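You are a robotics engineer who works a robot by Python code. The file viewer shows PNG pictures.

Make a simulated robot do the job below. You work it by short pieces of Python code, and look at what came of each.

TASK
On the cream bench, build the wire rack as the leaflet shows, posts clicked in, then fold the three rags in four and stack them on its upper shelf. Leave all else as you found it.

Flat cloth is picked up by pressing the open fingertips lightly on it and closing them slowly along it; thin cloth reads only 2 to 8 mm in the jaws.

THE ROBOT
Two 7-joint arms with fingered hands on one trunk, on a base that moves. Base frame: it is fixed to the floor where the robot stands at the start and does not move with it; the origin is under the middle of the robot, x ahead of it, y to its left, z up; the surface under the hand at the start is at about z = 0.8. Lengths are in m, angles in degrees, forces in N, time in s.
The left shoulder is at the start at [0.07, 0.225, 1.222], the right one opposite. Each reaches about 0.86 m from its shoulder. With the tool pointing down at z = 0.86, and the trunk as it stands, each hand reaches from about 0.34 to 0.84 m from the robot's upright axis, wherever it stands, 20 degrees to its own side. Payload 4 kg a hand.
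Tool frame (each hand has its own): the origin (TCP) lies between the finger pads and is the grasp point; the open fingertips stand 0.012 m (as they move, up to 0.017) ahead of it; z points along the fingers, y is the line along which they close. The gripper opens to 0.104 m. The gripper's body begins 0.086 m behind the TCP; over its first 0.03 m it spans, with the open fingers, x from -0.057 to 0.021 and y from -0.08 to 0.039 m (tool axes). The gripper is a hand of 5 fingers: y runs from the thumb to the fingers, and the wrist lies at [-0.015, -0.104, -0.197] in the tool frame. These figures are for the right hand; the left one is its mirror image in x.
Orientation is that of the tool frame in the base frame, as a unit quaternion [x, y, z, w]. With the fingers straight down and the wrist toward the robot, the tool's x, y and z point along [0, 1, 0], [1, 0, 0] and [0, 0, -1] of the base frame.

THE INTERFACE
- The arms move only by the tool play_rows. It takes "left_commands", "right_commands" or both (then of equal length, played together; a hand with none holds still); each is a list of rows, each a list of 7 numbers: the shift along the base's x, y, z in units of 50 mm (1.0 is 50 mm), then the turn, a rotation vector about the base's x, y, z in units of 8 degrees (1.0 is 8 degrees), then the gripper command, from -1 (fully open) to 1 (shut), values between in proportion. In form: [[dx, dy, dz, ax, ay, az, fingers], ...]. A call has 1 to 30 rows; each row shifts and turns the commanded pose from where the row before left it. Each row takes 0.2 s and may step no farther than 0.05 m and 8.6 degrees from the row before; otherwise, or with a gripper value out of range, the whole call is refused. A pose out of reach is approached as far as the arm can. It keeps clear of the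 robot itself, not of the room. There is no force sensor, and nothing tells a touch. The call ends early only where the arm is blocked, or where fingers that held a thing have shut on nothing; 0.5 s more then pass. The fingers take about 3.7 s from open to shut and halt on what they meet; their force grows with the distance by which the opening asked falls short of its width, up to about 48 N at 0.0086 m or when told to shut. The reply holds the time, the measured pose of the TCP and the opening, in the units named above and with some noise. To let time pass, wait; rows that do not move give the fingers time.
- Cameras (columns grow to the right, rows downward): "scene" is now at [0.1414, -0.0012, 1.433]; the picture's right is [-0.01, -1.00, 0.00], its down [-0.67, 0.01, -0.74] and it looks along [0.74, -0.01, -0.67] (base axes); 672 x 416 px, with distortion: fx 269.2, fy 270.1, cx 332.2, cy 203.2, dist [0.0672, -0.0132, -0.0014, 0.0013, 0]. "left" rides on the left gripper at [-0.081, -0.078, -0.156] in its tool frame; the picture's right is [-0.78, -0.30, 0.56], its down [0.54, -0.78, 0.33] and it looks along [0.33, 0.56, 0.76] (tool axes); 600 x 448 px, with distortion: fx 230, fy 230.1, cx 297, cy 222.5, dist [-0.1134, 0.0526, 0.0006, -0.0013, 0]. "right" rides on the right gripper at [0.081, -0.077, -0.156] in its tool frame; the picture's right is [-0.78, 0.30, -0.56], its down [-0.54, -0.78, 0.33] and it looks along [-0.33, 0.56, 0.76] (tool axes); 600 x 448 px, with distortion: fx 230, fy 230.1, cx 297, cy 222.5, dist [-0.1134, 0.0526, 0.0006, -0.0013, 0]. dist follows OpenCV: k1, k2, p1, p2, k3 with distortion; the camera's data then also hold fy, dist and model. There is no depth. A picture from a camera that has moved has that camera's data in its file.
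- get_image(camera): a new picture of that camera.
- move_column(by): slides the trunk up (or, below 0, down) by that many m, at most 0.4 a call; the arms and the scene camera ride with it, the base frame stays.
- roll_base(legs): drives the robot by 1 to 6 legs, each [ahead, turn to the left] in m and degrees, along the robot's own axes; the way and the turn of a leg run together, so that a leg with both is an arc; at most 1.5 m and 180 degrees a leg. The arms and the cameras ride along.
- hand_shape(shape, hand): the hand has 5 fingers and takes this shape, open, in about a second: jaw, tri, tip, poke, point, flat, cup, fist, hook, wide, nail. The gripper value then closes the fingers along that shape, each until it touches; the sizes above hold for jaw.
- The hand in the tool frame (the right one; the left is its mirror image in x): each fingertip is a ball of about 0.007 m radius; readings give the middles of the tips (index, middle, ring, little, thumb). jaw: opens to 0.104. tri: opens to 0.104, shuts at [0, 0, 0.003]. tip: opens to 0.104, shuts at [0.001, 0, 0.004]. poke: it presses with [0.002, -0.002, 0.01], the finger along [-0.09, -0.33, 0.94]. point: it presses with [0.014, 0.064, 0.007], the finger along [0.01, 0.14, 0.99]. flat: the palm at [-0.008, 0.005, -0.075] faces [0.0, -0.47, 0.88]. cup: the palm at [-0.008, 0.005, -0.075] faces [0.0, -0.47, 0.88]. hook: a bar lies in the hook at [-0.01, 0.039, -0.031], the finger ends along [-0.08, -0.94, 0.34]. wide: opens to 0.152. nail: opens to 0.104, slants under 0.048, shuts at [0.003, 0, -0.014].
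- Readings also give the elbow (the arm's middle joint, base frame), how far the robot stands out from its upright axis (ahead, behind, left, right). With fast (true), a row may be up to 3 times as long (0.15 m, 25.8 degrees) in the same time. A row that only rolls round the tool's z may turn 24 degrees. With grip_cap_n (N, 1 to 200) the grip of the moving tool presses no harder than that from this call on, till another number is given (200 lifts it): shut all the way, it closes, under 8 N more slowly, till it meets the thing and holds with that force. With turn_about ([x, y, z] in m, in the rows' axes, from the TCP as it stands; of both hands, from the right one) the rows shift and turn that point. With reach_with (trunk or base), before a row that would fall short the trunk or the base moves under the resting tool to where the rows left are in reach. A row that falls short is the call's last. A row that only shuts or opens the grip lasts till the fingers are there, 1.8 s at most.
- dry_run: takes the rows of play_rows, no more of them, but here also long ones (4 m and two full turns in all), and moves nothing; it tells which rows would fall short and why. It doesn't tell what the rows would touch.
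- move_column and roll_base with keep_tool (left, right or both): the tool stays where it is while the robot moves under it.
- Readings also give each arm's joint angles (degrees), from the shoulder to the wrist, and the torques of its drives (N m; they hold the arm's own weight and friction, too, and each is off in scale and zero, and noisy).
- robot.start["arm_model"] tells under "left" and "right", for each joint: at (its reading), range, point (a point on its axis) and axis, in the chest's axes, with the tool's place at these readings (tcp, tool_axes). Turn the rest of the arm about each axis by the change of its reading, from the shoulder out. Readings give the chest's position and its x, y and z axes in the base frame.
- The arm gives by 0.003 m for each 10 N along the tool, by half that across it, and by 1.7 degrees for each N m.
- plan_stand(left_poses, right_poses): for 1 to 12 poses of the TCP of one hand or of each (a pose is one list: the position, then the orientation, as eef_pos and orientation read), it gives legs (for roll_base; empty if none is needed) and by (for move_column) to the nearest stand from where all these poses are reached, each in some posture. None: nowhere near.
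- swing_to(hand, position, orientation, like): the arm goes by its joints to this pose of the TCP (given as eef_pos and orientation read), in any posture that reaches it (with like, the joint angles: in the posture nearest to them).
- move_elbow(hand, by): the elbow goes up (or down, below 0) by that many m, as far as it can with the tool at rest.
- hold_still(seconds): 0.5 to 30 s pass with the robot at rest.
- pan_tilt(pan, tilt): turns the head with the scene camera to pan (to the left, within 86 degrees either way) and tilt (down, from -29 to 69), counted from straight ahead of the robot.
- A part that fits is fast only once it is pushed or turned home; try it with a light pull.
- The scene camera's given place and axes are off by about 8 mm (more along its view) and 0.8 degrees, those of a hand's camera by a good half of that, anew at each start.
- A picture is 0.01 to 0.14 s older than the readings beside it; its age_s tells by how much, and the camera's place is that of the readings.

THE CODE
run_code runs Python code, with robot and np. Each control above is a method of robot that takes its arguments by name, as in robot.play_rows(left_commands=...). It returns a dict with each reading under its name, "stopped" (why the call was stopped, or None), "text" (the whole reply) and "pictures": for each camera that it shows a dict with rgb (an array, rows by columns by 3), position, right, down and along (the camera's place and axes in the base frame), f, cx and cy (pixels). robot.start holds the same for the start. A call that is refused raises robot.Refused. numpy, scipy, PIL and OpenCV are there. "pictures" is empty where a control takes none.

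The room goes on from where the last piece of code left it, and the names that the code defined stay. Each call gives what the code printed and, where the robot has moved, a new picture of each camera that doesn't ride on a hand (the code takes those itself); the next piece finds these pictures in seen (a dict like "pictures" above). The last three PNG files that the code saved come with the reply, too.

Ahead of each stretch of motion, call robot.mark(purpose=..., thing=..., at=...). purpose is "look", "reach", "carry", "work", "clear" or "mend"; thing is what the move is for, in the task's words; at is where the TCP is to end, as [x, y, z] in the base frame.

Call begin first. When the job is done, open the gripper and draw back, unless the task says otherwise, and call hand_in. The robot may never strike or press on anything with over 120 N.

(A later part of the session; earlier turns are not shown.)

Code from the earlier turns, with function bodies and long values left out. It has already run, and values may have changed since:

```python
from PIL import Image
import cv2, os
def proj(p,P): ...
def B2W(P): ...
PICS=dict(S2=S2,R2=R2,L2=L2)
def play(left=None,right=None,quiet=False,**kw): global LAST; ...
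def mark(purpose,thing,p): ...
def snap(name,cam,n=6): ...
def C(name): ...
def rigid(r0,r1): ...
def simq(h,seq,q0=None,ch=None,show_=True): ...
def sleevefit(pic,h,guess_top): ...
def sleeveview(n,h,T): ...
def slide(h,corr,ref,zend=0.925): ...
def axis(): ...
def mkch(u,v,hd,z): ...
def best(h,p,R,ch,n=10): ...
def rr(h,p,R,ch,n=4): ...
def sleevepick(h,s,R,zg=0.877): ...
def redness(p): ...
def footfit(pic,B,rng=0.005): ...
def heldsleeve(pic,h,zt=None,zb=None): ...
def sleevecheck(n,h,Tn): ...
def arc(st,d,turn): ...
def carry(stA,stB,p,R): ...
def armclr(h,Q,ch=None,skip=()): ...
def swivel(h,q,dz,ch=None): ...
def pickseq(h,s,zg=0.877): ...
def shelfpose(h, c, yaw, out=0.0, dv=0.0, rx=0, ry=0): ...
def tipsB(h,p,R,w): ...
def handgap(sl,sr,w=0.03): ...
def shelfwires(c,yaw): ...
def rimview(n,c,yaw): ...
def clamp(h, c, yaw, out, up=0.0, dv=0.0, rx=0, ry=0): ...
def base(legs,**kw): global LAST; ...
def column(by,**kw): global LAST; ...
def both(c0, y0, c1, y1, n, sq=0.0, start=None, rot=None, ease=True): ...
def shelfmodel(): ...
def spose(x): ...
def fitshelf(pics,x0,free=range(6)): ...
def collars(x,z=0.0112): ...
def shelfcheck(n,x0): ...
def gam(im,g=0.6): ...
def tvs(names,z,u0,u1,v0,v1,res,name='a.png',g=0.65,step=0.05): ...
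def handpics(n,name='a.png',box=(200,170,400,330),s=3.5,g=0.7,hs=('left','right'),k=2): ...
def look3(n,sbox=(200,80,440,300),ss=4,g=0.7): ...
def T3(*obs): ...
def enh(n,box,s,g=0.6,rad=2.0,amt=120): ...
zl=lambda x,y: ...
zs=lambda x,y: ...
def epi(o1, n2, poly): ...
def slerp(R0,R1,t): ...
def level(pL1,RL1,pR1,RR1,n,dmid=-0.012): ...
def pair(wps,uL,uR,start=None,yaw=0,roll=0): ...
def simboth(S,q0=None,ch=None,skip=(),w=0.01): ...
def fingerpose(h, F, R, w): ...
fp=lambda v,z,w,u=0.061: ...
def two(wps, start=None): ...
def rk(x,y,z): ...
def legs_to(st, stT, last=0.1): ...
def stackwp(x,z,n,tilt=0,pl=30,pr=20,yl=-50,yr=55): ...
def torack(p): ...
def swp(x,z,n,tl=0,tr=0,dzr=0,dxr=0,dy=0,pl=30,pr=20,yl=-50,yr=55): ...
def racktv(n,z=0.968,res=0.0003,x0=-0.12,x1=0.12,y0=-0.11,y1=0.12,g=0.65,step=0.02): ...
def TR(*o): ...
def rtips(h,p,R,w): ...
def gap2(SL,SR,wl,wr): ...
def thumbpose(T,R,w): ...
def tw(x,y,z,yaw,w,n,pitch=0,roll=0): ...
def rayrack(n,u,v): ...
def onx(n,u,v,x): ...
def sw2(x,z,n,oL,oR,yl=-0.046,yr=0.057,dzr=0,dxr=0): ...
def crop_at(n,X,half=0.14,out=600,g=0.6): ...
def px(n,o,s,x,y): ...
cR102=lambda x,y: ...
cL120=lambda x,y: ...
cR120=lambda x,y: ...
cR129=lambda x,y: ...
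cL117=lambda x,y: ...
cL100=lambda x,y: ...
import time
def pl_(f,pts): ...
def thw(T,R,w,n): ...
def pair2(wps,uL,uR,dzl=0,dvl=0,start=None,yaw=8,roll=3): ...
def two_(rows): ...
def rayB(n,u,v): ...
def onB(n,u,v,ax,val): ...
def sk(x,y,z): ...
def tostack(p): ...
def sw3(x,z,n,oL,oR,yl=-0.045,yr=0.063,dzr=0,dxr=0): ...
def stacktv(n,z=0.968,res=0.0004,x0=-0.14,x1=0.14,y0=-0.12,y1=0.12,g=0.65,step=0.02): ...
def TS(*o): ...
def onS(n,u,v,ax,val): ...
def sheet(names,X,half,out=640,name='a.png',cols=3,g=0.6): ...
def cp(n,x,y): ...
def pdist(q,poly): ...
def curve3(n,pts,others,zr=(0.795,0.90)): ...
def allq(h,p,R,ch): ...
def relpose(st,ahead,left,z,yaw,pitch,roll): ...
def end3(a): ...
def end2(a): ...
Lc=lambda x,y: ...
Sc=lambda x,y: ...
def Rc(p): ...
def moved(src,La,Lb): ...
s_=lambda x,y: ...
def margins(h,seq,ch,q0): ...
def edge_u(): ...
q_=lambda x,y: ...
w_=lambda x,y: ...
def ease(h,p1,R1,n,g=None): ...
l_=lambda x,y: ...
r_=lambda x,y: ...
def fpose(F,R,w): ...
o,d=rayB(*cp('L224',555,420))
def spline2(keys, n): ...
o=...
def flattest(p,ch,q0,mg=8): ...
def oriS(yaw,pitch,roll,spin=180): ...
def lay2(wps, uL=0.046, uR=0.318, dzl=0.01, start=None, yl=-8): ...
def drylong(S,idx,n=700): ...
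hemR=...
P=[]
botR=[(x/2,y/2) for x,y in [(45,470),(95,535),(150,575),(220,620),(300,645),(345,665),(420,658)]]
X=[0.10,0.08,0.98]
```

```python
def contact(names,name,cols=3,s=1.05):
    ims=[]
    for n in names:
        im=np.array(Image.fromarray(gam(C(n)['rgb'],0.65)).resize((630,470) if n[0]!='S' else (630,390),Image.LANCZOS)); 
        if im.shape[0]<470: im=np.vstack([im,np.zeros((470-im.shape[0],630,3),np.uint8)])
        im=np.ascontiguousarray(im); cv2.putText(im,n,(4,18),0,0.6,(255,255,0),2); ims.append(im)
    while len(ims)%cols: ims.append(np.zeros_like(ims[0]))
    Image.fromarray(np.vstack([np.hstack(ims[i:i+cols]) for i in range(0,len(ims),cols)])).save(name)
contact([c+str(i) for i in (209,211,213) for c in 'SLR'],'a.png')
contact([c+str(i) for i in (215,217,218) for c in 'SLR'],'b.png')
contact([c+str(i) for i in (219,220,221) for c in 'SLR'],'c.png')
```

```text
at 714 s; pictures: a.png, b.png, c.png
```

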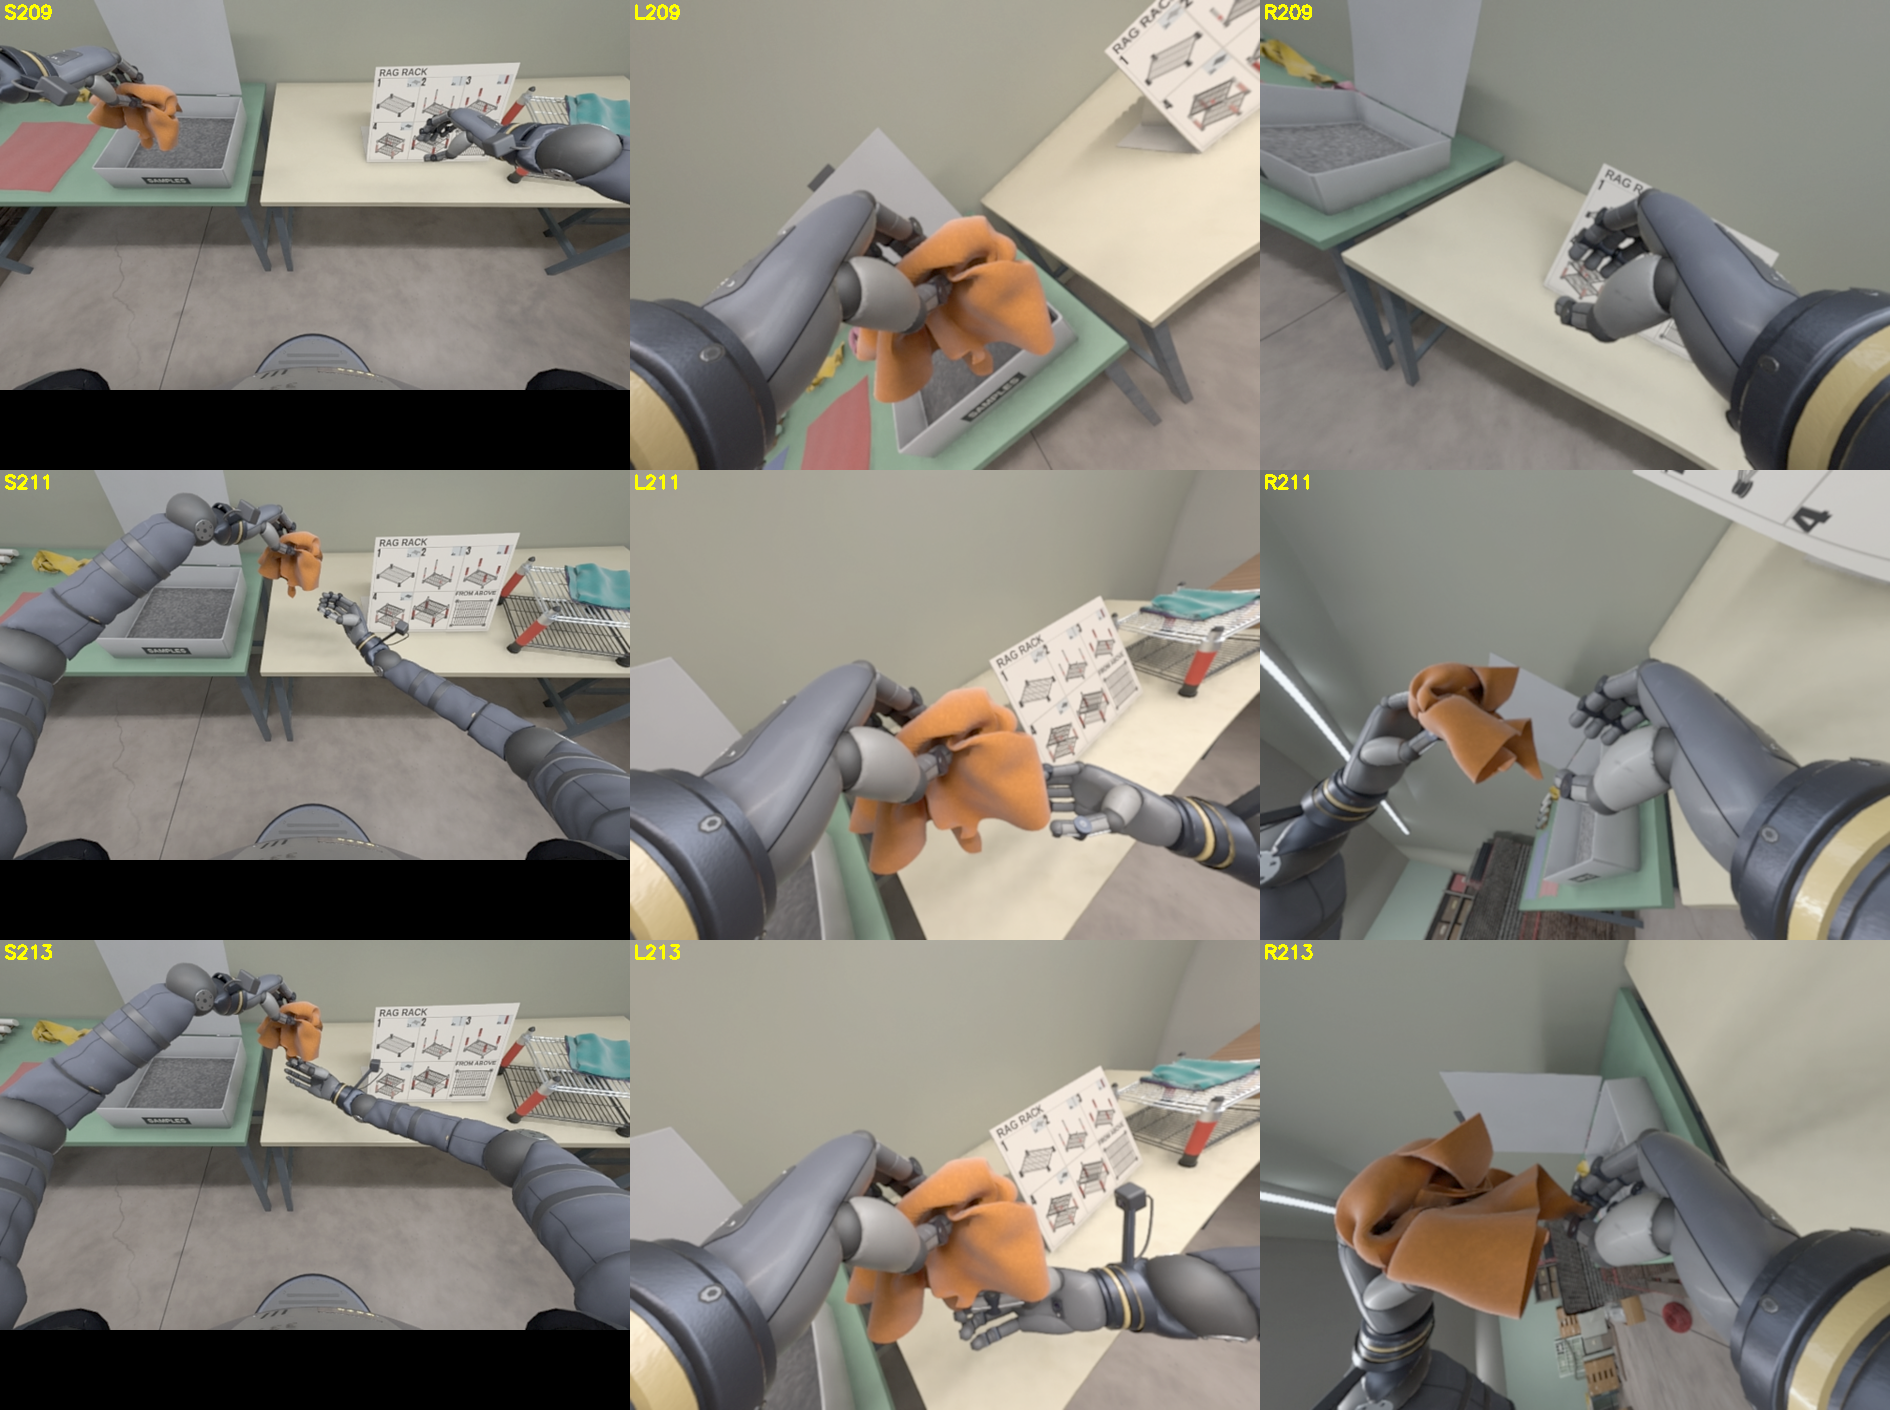

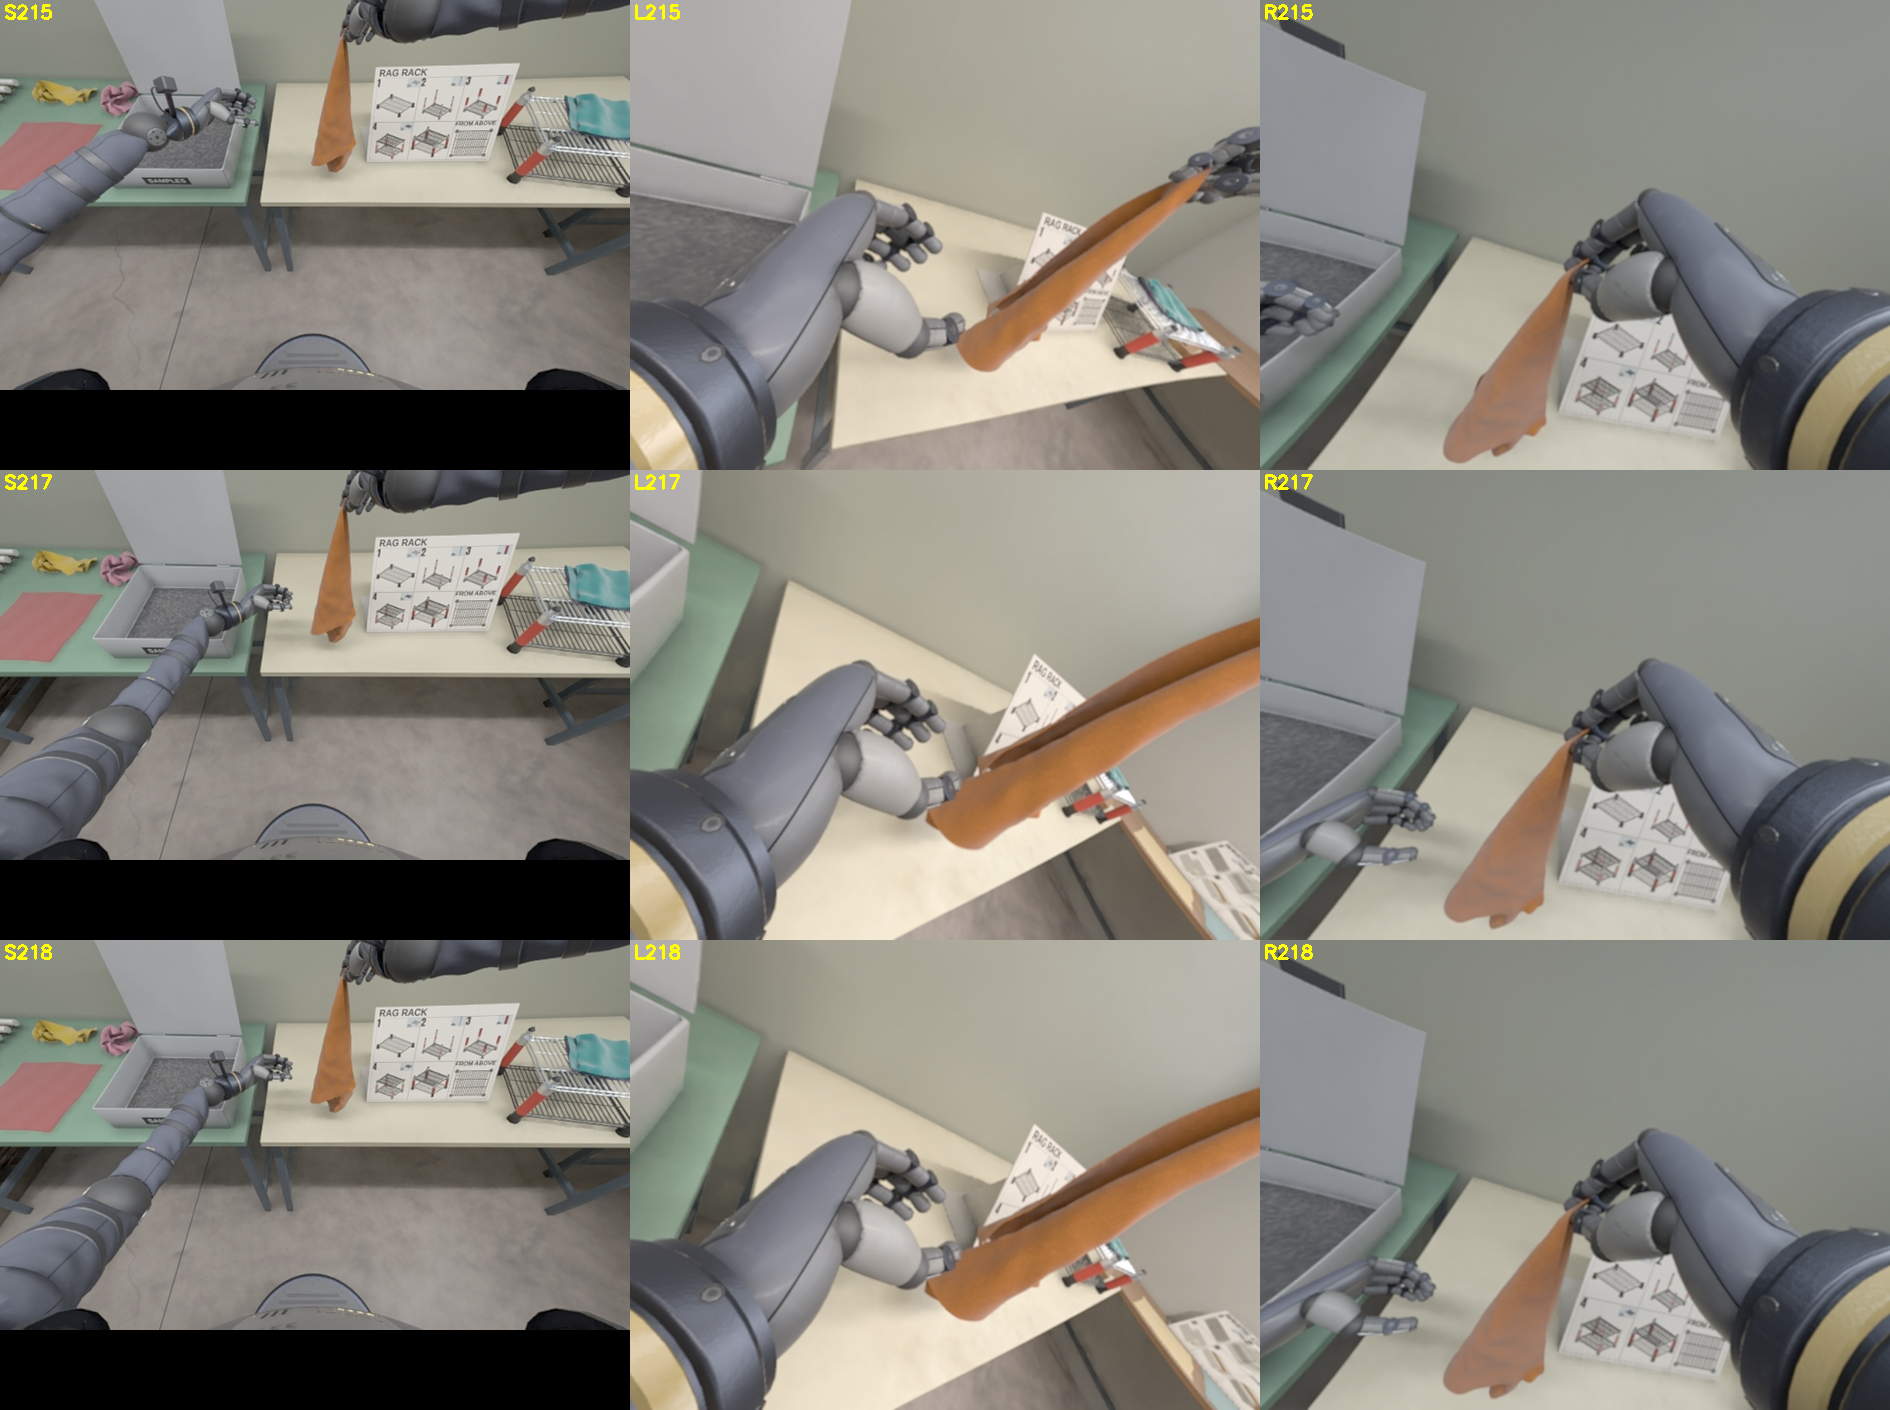

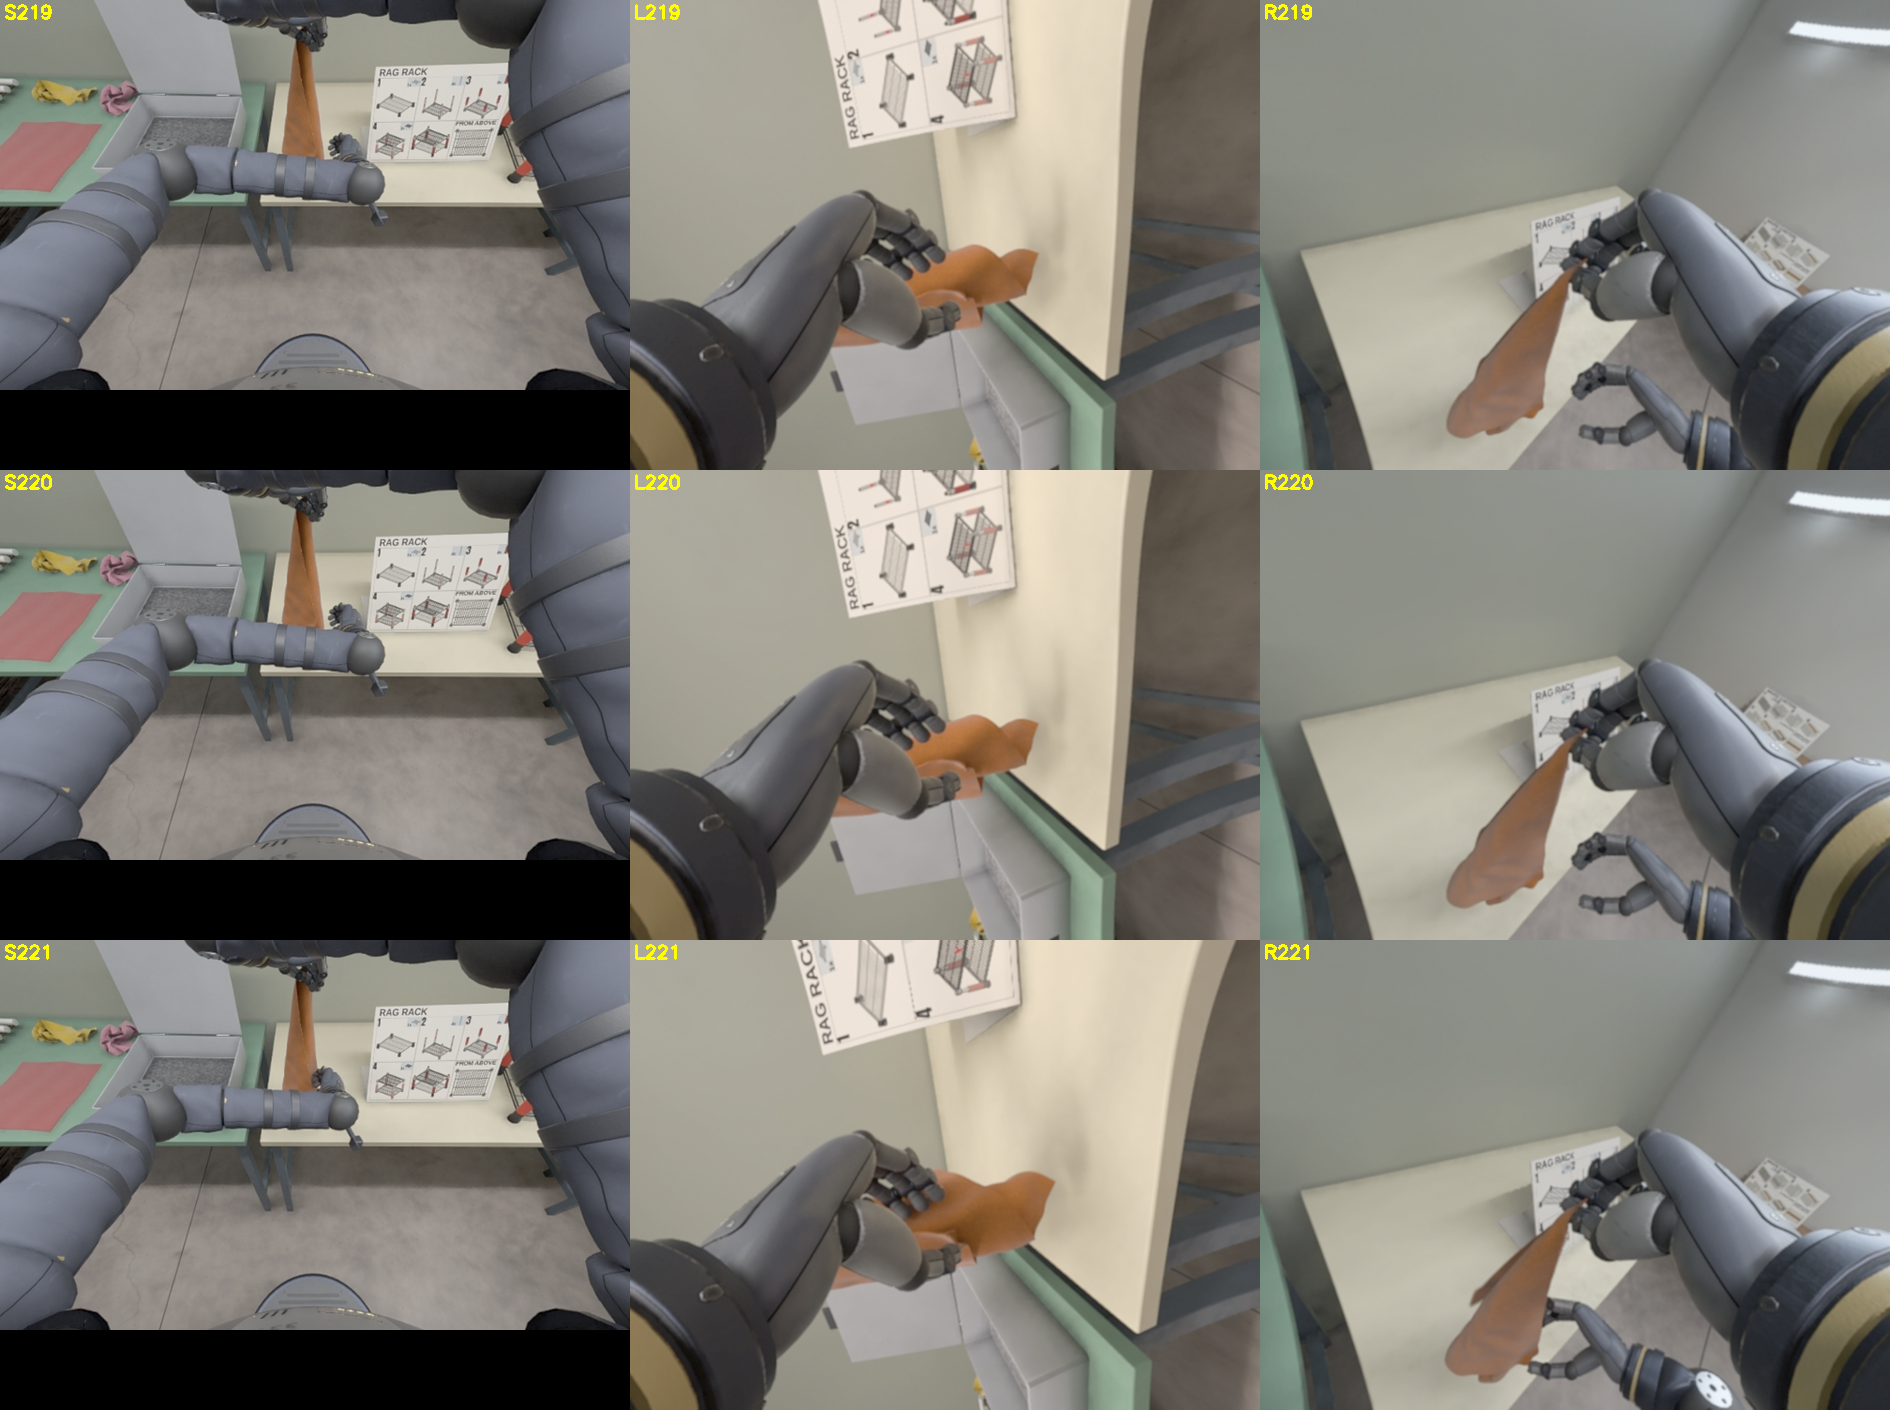

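```python
ims=[enh('L215',(290,240,400,360),5.5),enh('L217',(280,240,390,360),5.5),enh('L218',(270,230,380,350),5.5)]
ims2=[enh('R215',(170,310,280,430),5.5),enh('R221',(170,300,280,420),5.5),enh('S217',(310,100,420,220),5.5)]
Image.fromarray(np.vstack([np.hstack(ims),np.hstack(ims2)])).save('a.png')
```

```text
at 714 s; pictures: a.png
```

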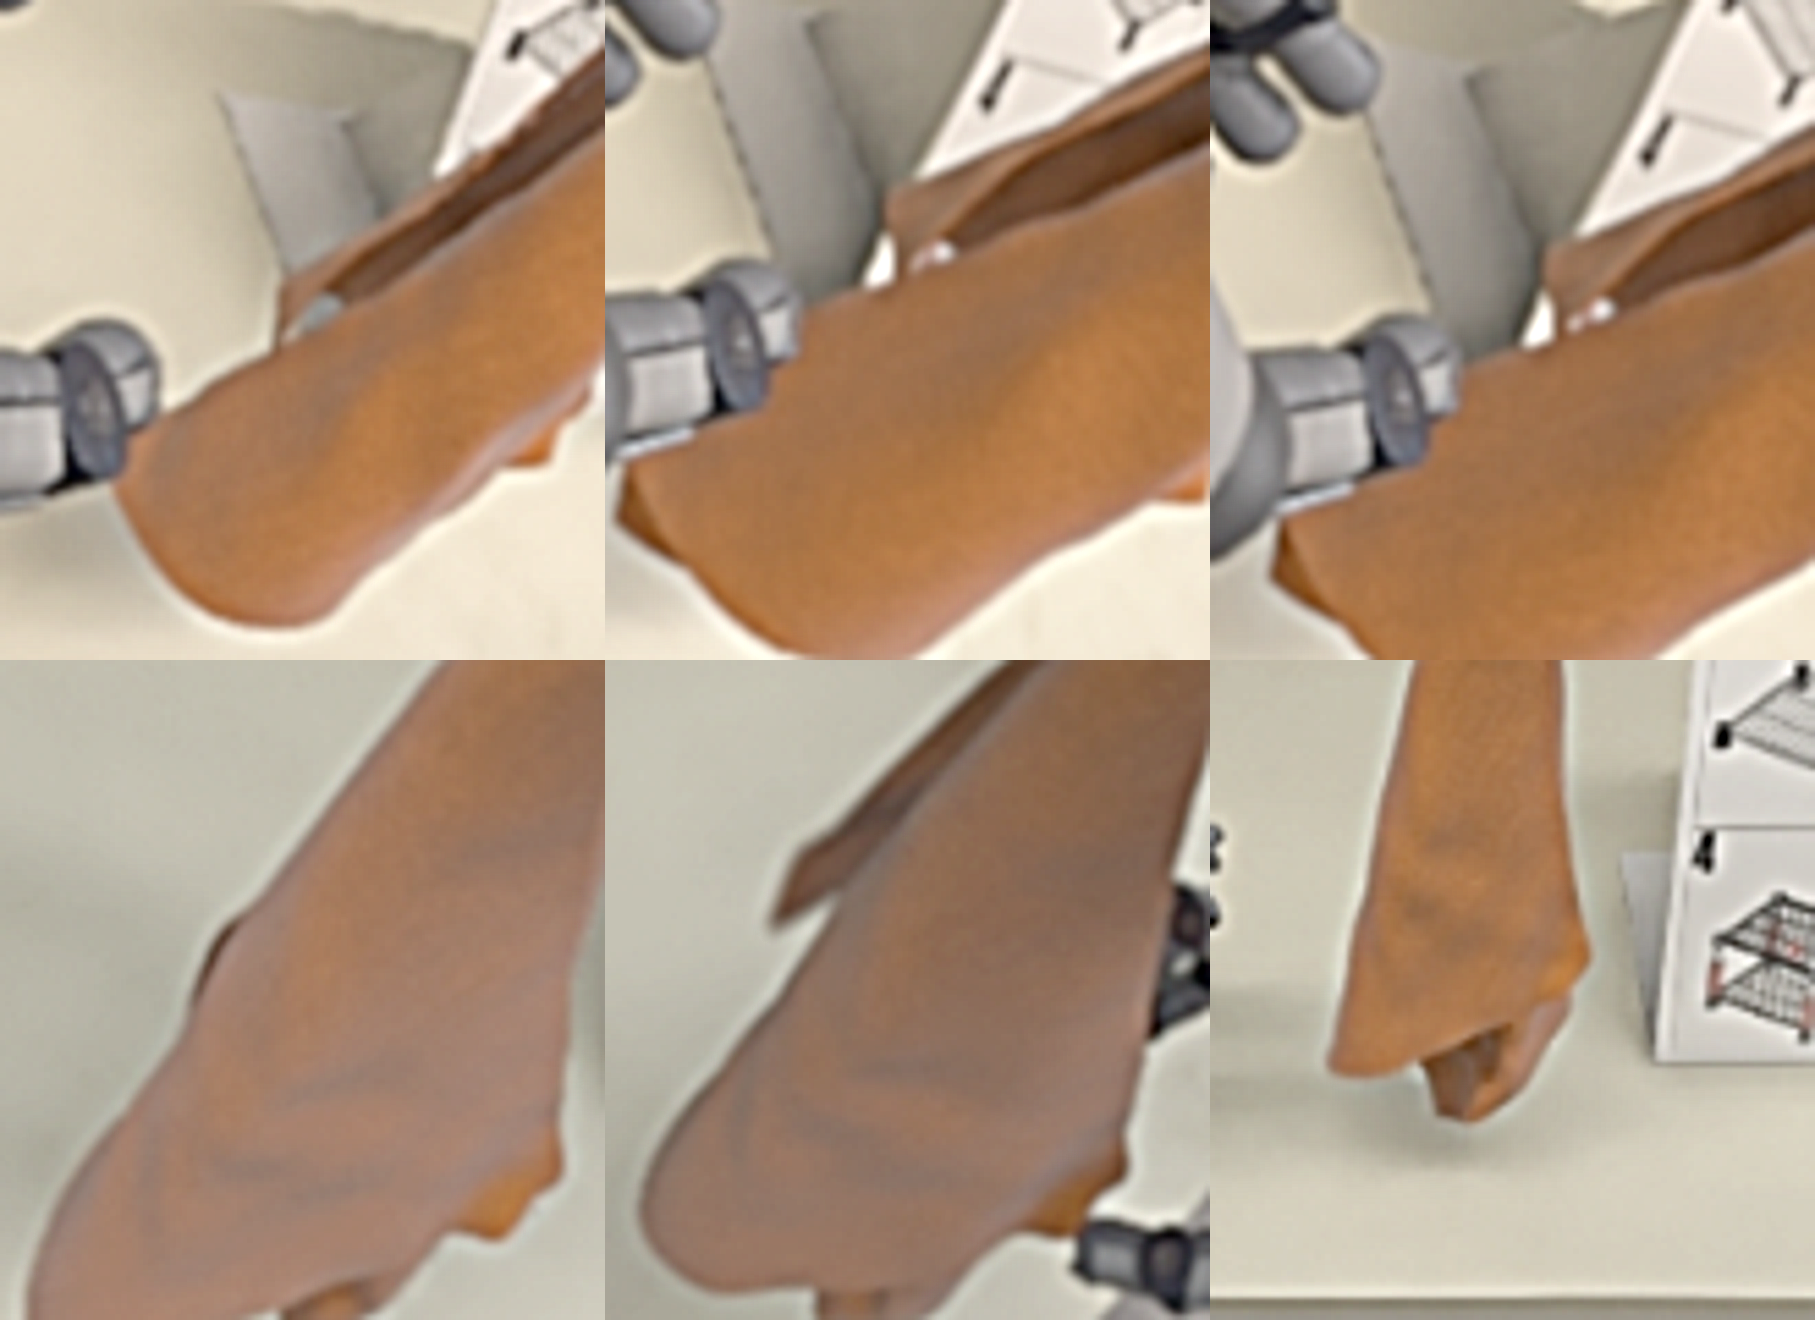

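```python
W=[(-0.08,1.115,25,14,4),(-0.085,1.02,12,10,6)]
S=lay2(W,uL=0.048,uR=0.320)
Q=simboth(S,w=0.004)
for h in Q: print(h); print(Q[h][[0,4,7,10]].round(0))
print(drylong(S,[3,9],200))
```

```text
q end [  98.   26. -112.   88.  119.  -87. -134.] max step 2.0 min margin 28.0 joint 6 err 0.0 elbow [-0.18 -0.19  1.34]
arm clearance {}
clearance (m,row,sphere of 84): {} q end 
q end [  94.   54. -118.  132.   24.  -62.   95.] max step 2.0 min margin 7.0 joint 4 err 0.0 elbow [ 0.65 -0.28  1.3 ]
arm clearance {}
clearance (m,row,sphere of 84): {} q end 
gap 0.17 10 10
left
[[ 111.   32. -108.   99.  110.  -81. -127.]
 [ 110.   32. -107.  100.  117.  -86. -127.]
 [ 104.   29. -110.   95.  118.  -86. -130.]
 [  98.   26. -112.   88.  119.  -87. -134.]]
right
[[ 105.   56. -112.  132.   30.  -62.   91.]
 [ 107.   57. -112.  137.   37.  -65.   89.]
 [ 100.   55. -115.  135.   30.  -64.   92.]
 [  94.   54. -118.  132.   24.  -62.   95.]]
every row is in reach
left fingertips at the last pose, as now bent (base frame): [[0.22, 0.017, 1.027], [0.225, -0.001, 1.025], [0.235, -0.013, 1.031], [0.239, -0.028, 1.044], [0.228, 0.01, 1.028]]
r
at 714 s; pictures: scene
```

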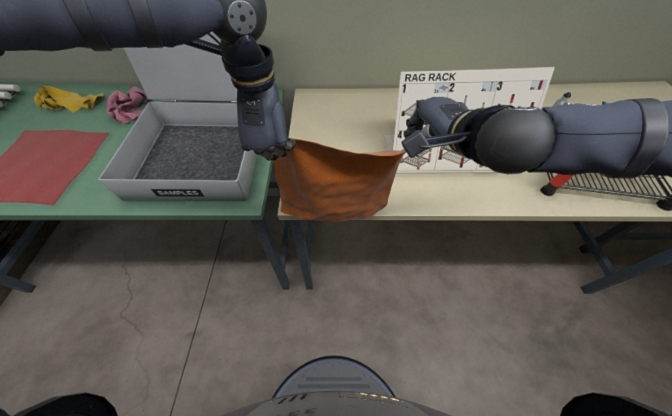

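```python
W=[(-0.078,1.112,25,15,4),(-0.085,1.02,8,10,6)]
S=lay2(W,uL=0.048,uR=0.320)
mark('work','orange rag',S['left'][-1][0])
play(**S); time.sleep(1.0)
look3(234,sbox=(210,110,470,310),ss=5)
```

```text
t 716.1 stopped None
  left p [ 0.049  -0.0843  1.0293] err mm [ 1.   0.7 -0.7] ypr [171.7  -8.    3.1] w 0.0 q [97.1, 23.9, -110.9, 83.7, 122.0, -91.0, -135.7]
  right p [ 0.3207 -0.0826  1.0207] err mm [0.7 2.4 0.7] ypr [ 7.8 10.2  3.2] w 0.0019 q [94.7, 53.8, -118.1, 132.1, 23.8, -61.5, 95.6]
at 717 s; pictures: scene, s.png, l.png, r.png
```

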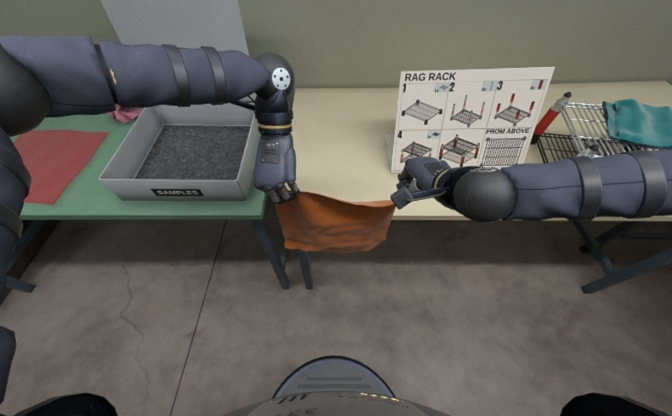

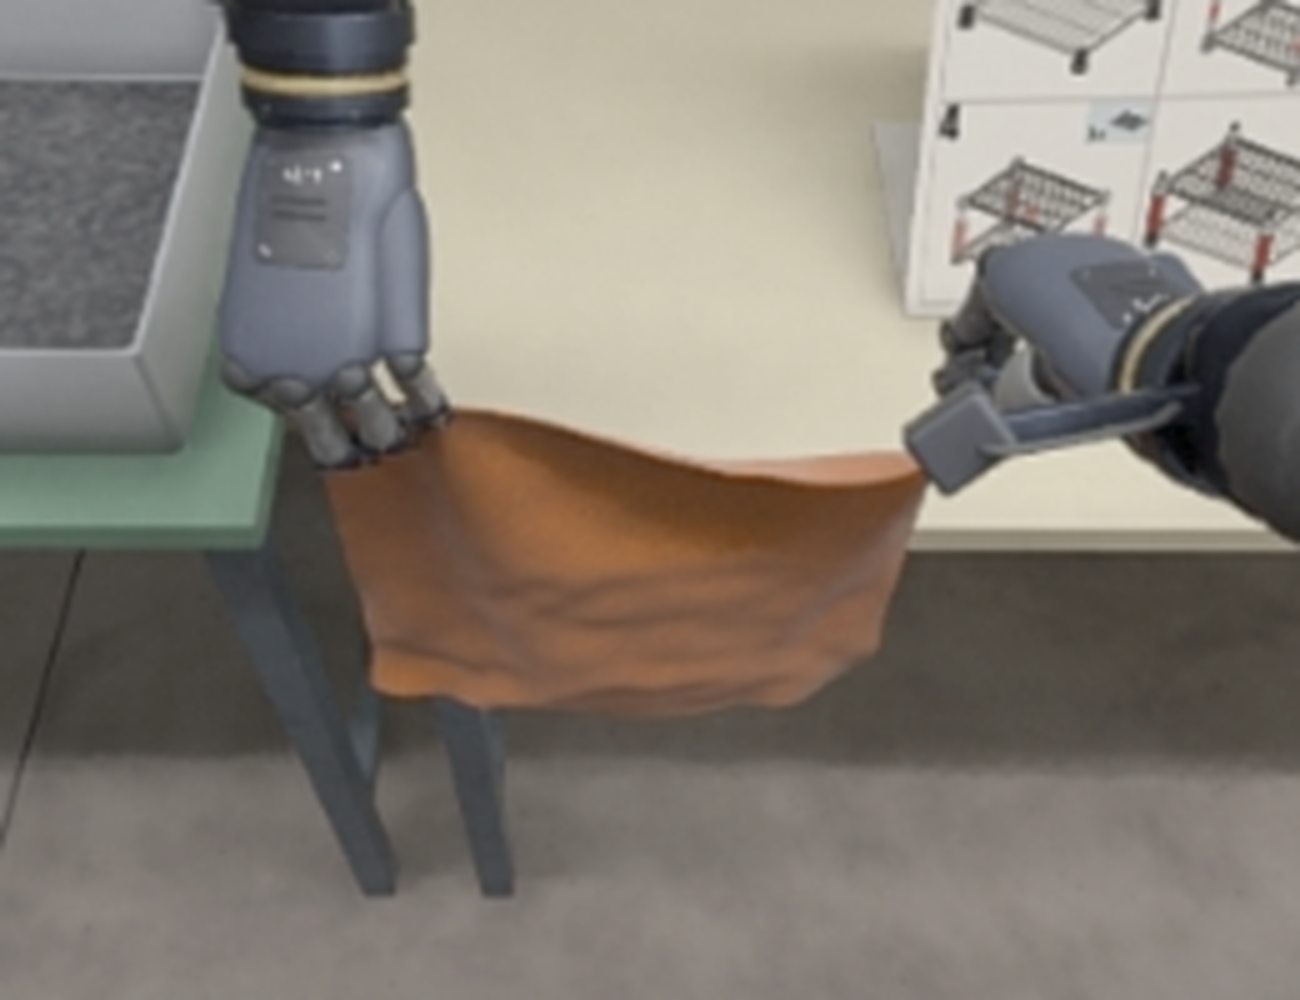

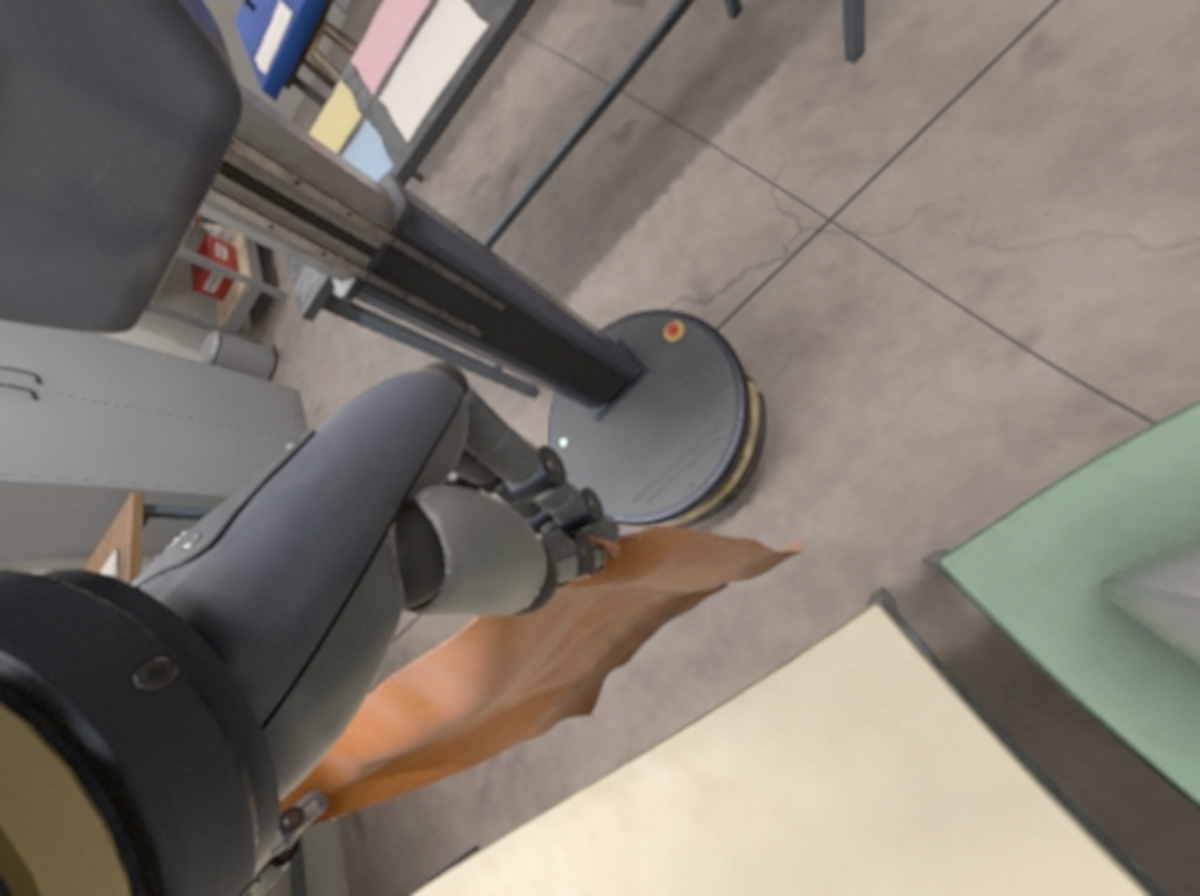

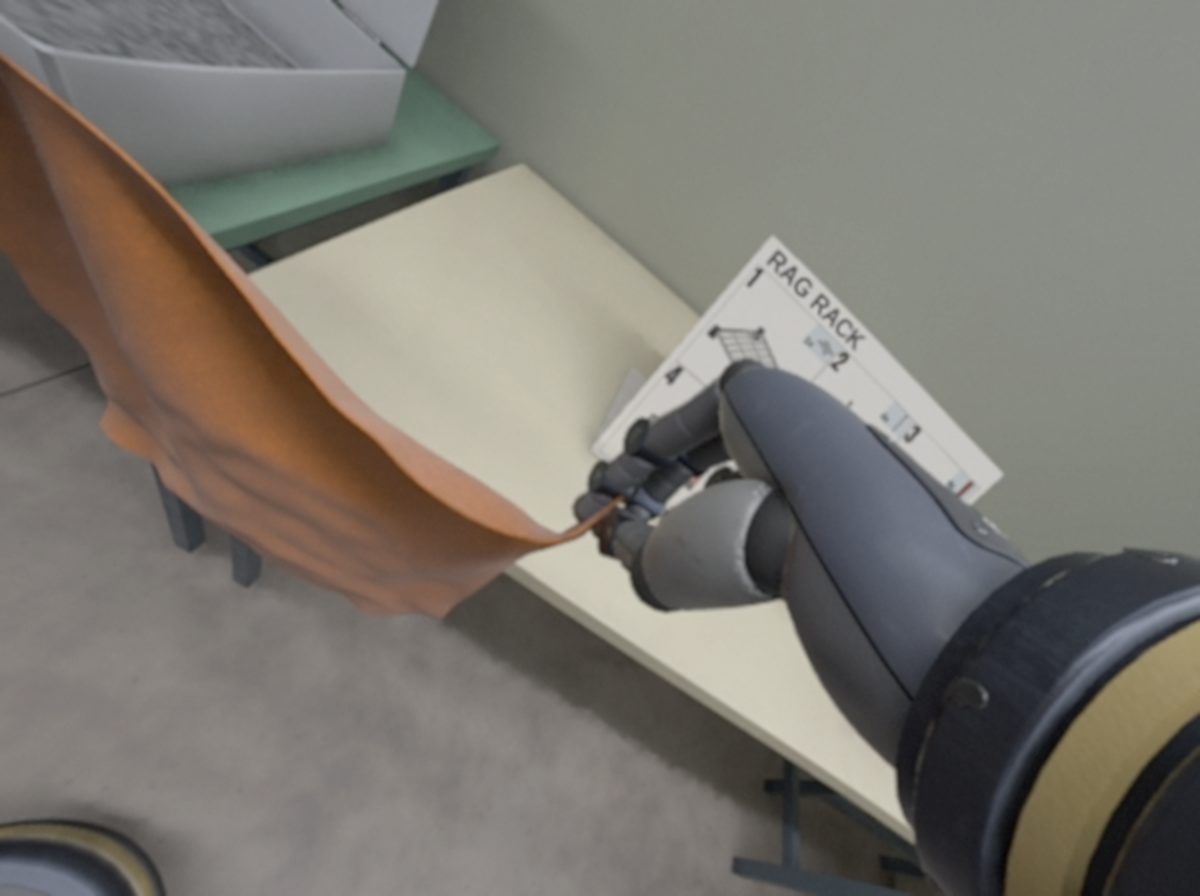

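```python
Image.fromarray(enh('L234',(230,260,410,390),8)).save('a.png')
K=T3(('S234',210+878/5,110+652/5),('R234',221.5,308.5)); print('kink',K, proj(C('L234'),B2W(K[0])[None]))
K2=T3(('S234',210+795/5,110+705/5),('R234',186,307)); print('kink2',K2, proj(C('L234'),B2W(K2[0])[None]))
print('BL',T3(('S234',210+372/5,110+685/5),('R234',50.5,213),('L234',401.5,272.5)))
o,d=rayB('L234',296,357)
for z in (0.71,0.72,0.73,0.74,0.75,0.76,0.77): X=o+d*(z-o[2])/d[2]; print(X.round(3),np.linalg.norm(X-K[0]).round(3),np.linalg.norm(X-K2[0]).round(3))
```

```text
kink (array([ 0.3277, -0.0489,  0.745 ]), [[-0.3, -0.1], [0.3, 0.4]]) [[286.0375 360.7495]]
Traceback (most recent call last):
  File "code398", line 4, in <module>
    K2=T3(('S234',210+795/5,110+705/5),('R234',186,307)); print('kink2',K2, proj(C('L234'),B2W(K2[0])[None]))
  File "code166", line 3, in T3
    X,res=tri([(C(n),u,v) for n,u,v in obs]); return W2B(X),np.round(res,1).tolist()
          ~~~^^^^^^^^^^^^^^^^^^^^^^^^^^^^^^^
  File "code2", line 19, in tri
    d=ray(p,u,v);M=np.eye(3)-np.outer(d,d);A+=M;b+=M@p['position']
  File "code2", line 6, in ray
    x=cv2.undistortPointsIter(np.array([[[u,v]]],float),K(p),np.array(p['dist'],float),None,None,(3,100,1e-9))[0,0]
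                                                        ~^^^
TypeError: 'tuple' object is not callable
at 717 s; pictures: a.png
```

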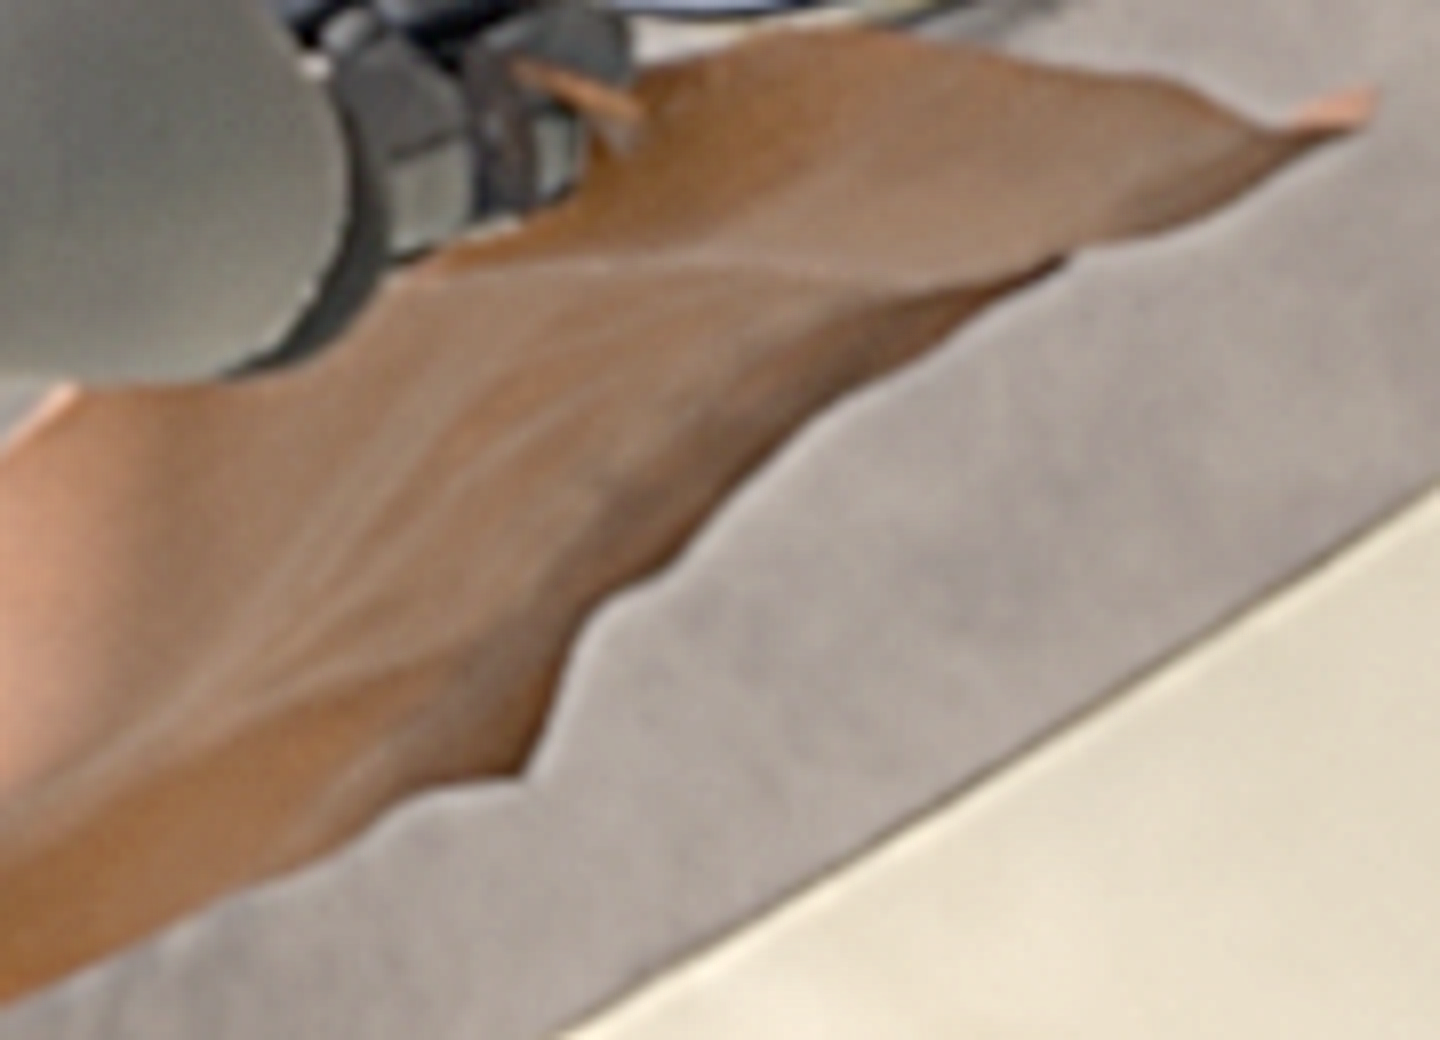

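```python
def K(p): return np.array([[p['f'],0,p['cx']],[0,p.get('fy',p['f']),p['cy']],[0,0,1.]])
print([k for k in C('L234') if k!='rgb'])
print('check',T3(('S234',210+878/5,110+652/5),('R234',221.5,308.5)))
print('BR tip',T3(('S234',210+878/5,110+652/5),('R234',221.5,308.5),('L234',295.6,357)))
print('BL',T3(('S234',210+372/5,110+685/5),('R234',50.5,213),('L234',401.5,272.5)))
```

```text
['position', 'right', 'down', 'along', 'f', 'cx', 'cy', 'fy', 'dist', 'model', 'age_s']
check (array([ 0.3277, -0.0489,  0.745 ]), [[-0.3, -0.1], [0.3, 0.4]])
BR tip (array([ 0.3297, -0.0406,  0.7171]), [[-1.4, 1.6], [-1.1, 0.5], [-1.4, 4.0]])
BL (array([ 0.0164, -0.0615,  0.7246]), [[0.3, -0.3], [1.8, -0.1], [0.1, -1.6]])
at 717 s; pictures: none, as the robot has not moved
```

```python
W=[(0.0,1.03,25,20,4),(0.07,1.035,40,28,4),(0.125,1.012,50,35,4),(0.175,0.988,55,42,4)]
S=lay2(W,uL=0.046,uR=0.322,dzl=0.005)
Q=simboth(S,w=0.004)
mark('work','orange rag',S['left'][-1][0])
play(**S); time.sleep(0.5)
look3(235,sbox=(230,70,450,250),ss=6)
```

```text
q end [  89.   15. -112.   55.   94.  -55. -149.] max step 4.0 min margin 23.0 joint 7 err 0.0 elbow [-0.13 -0.17  1.29]
arm clearance {}
clearance (m,row,sphere of 84): {} q end 
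q end [  72.   35. -104.   79.  -27.  -39.  122.] max step 5.0 min margin 15.0 joint 4 err 0.0 elbow [ 0.57 -0.23  1.21]
arm clearance {}
clearance (m,row,sphere of 84): {} q end 
gap 0.173 16 16
t 720.7 stopped None
  left p [0.0473 0.1754 0.9923] err mm [ 1.3  0.4 -0.7] ypr [171.5 -54.6   2.7] w 0.0 q [89.3, 15.0, -112.1, 54.5, 94.9, -55.3, -149.6]
  right p [0.3227 0.177  0.9881] err mm [0.7 2.  0.1] ypr [ 7.7 42.   3.3] w 0.0015 q [71.4, 35.4, -102.9, 78.1, -27.4, -37.9, 120.9]
at 722 s; pictures: scene, s.png, l.png, r.png
```

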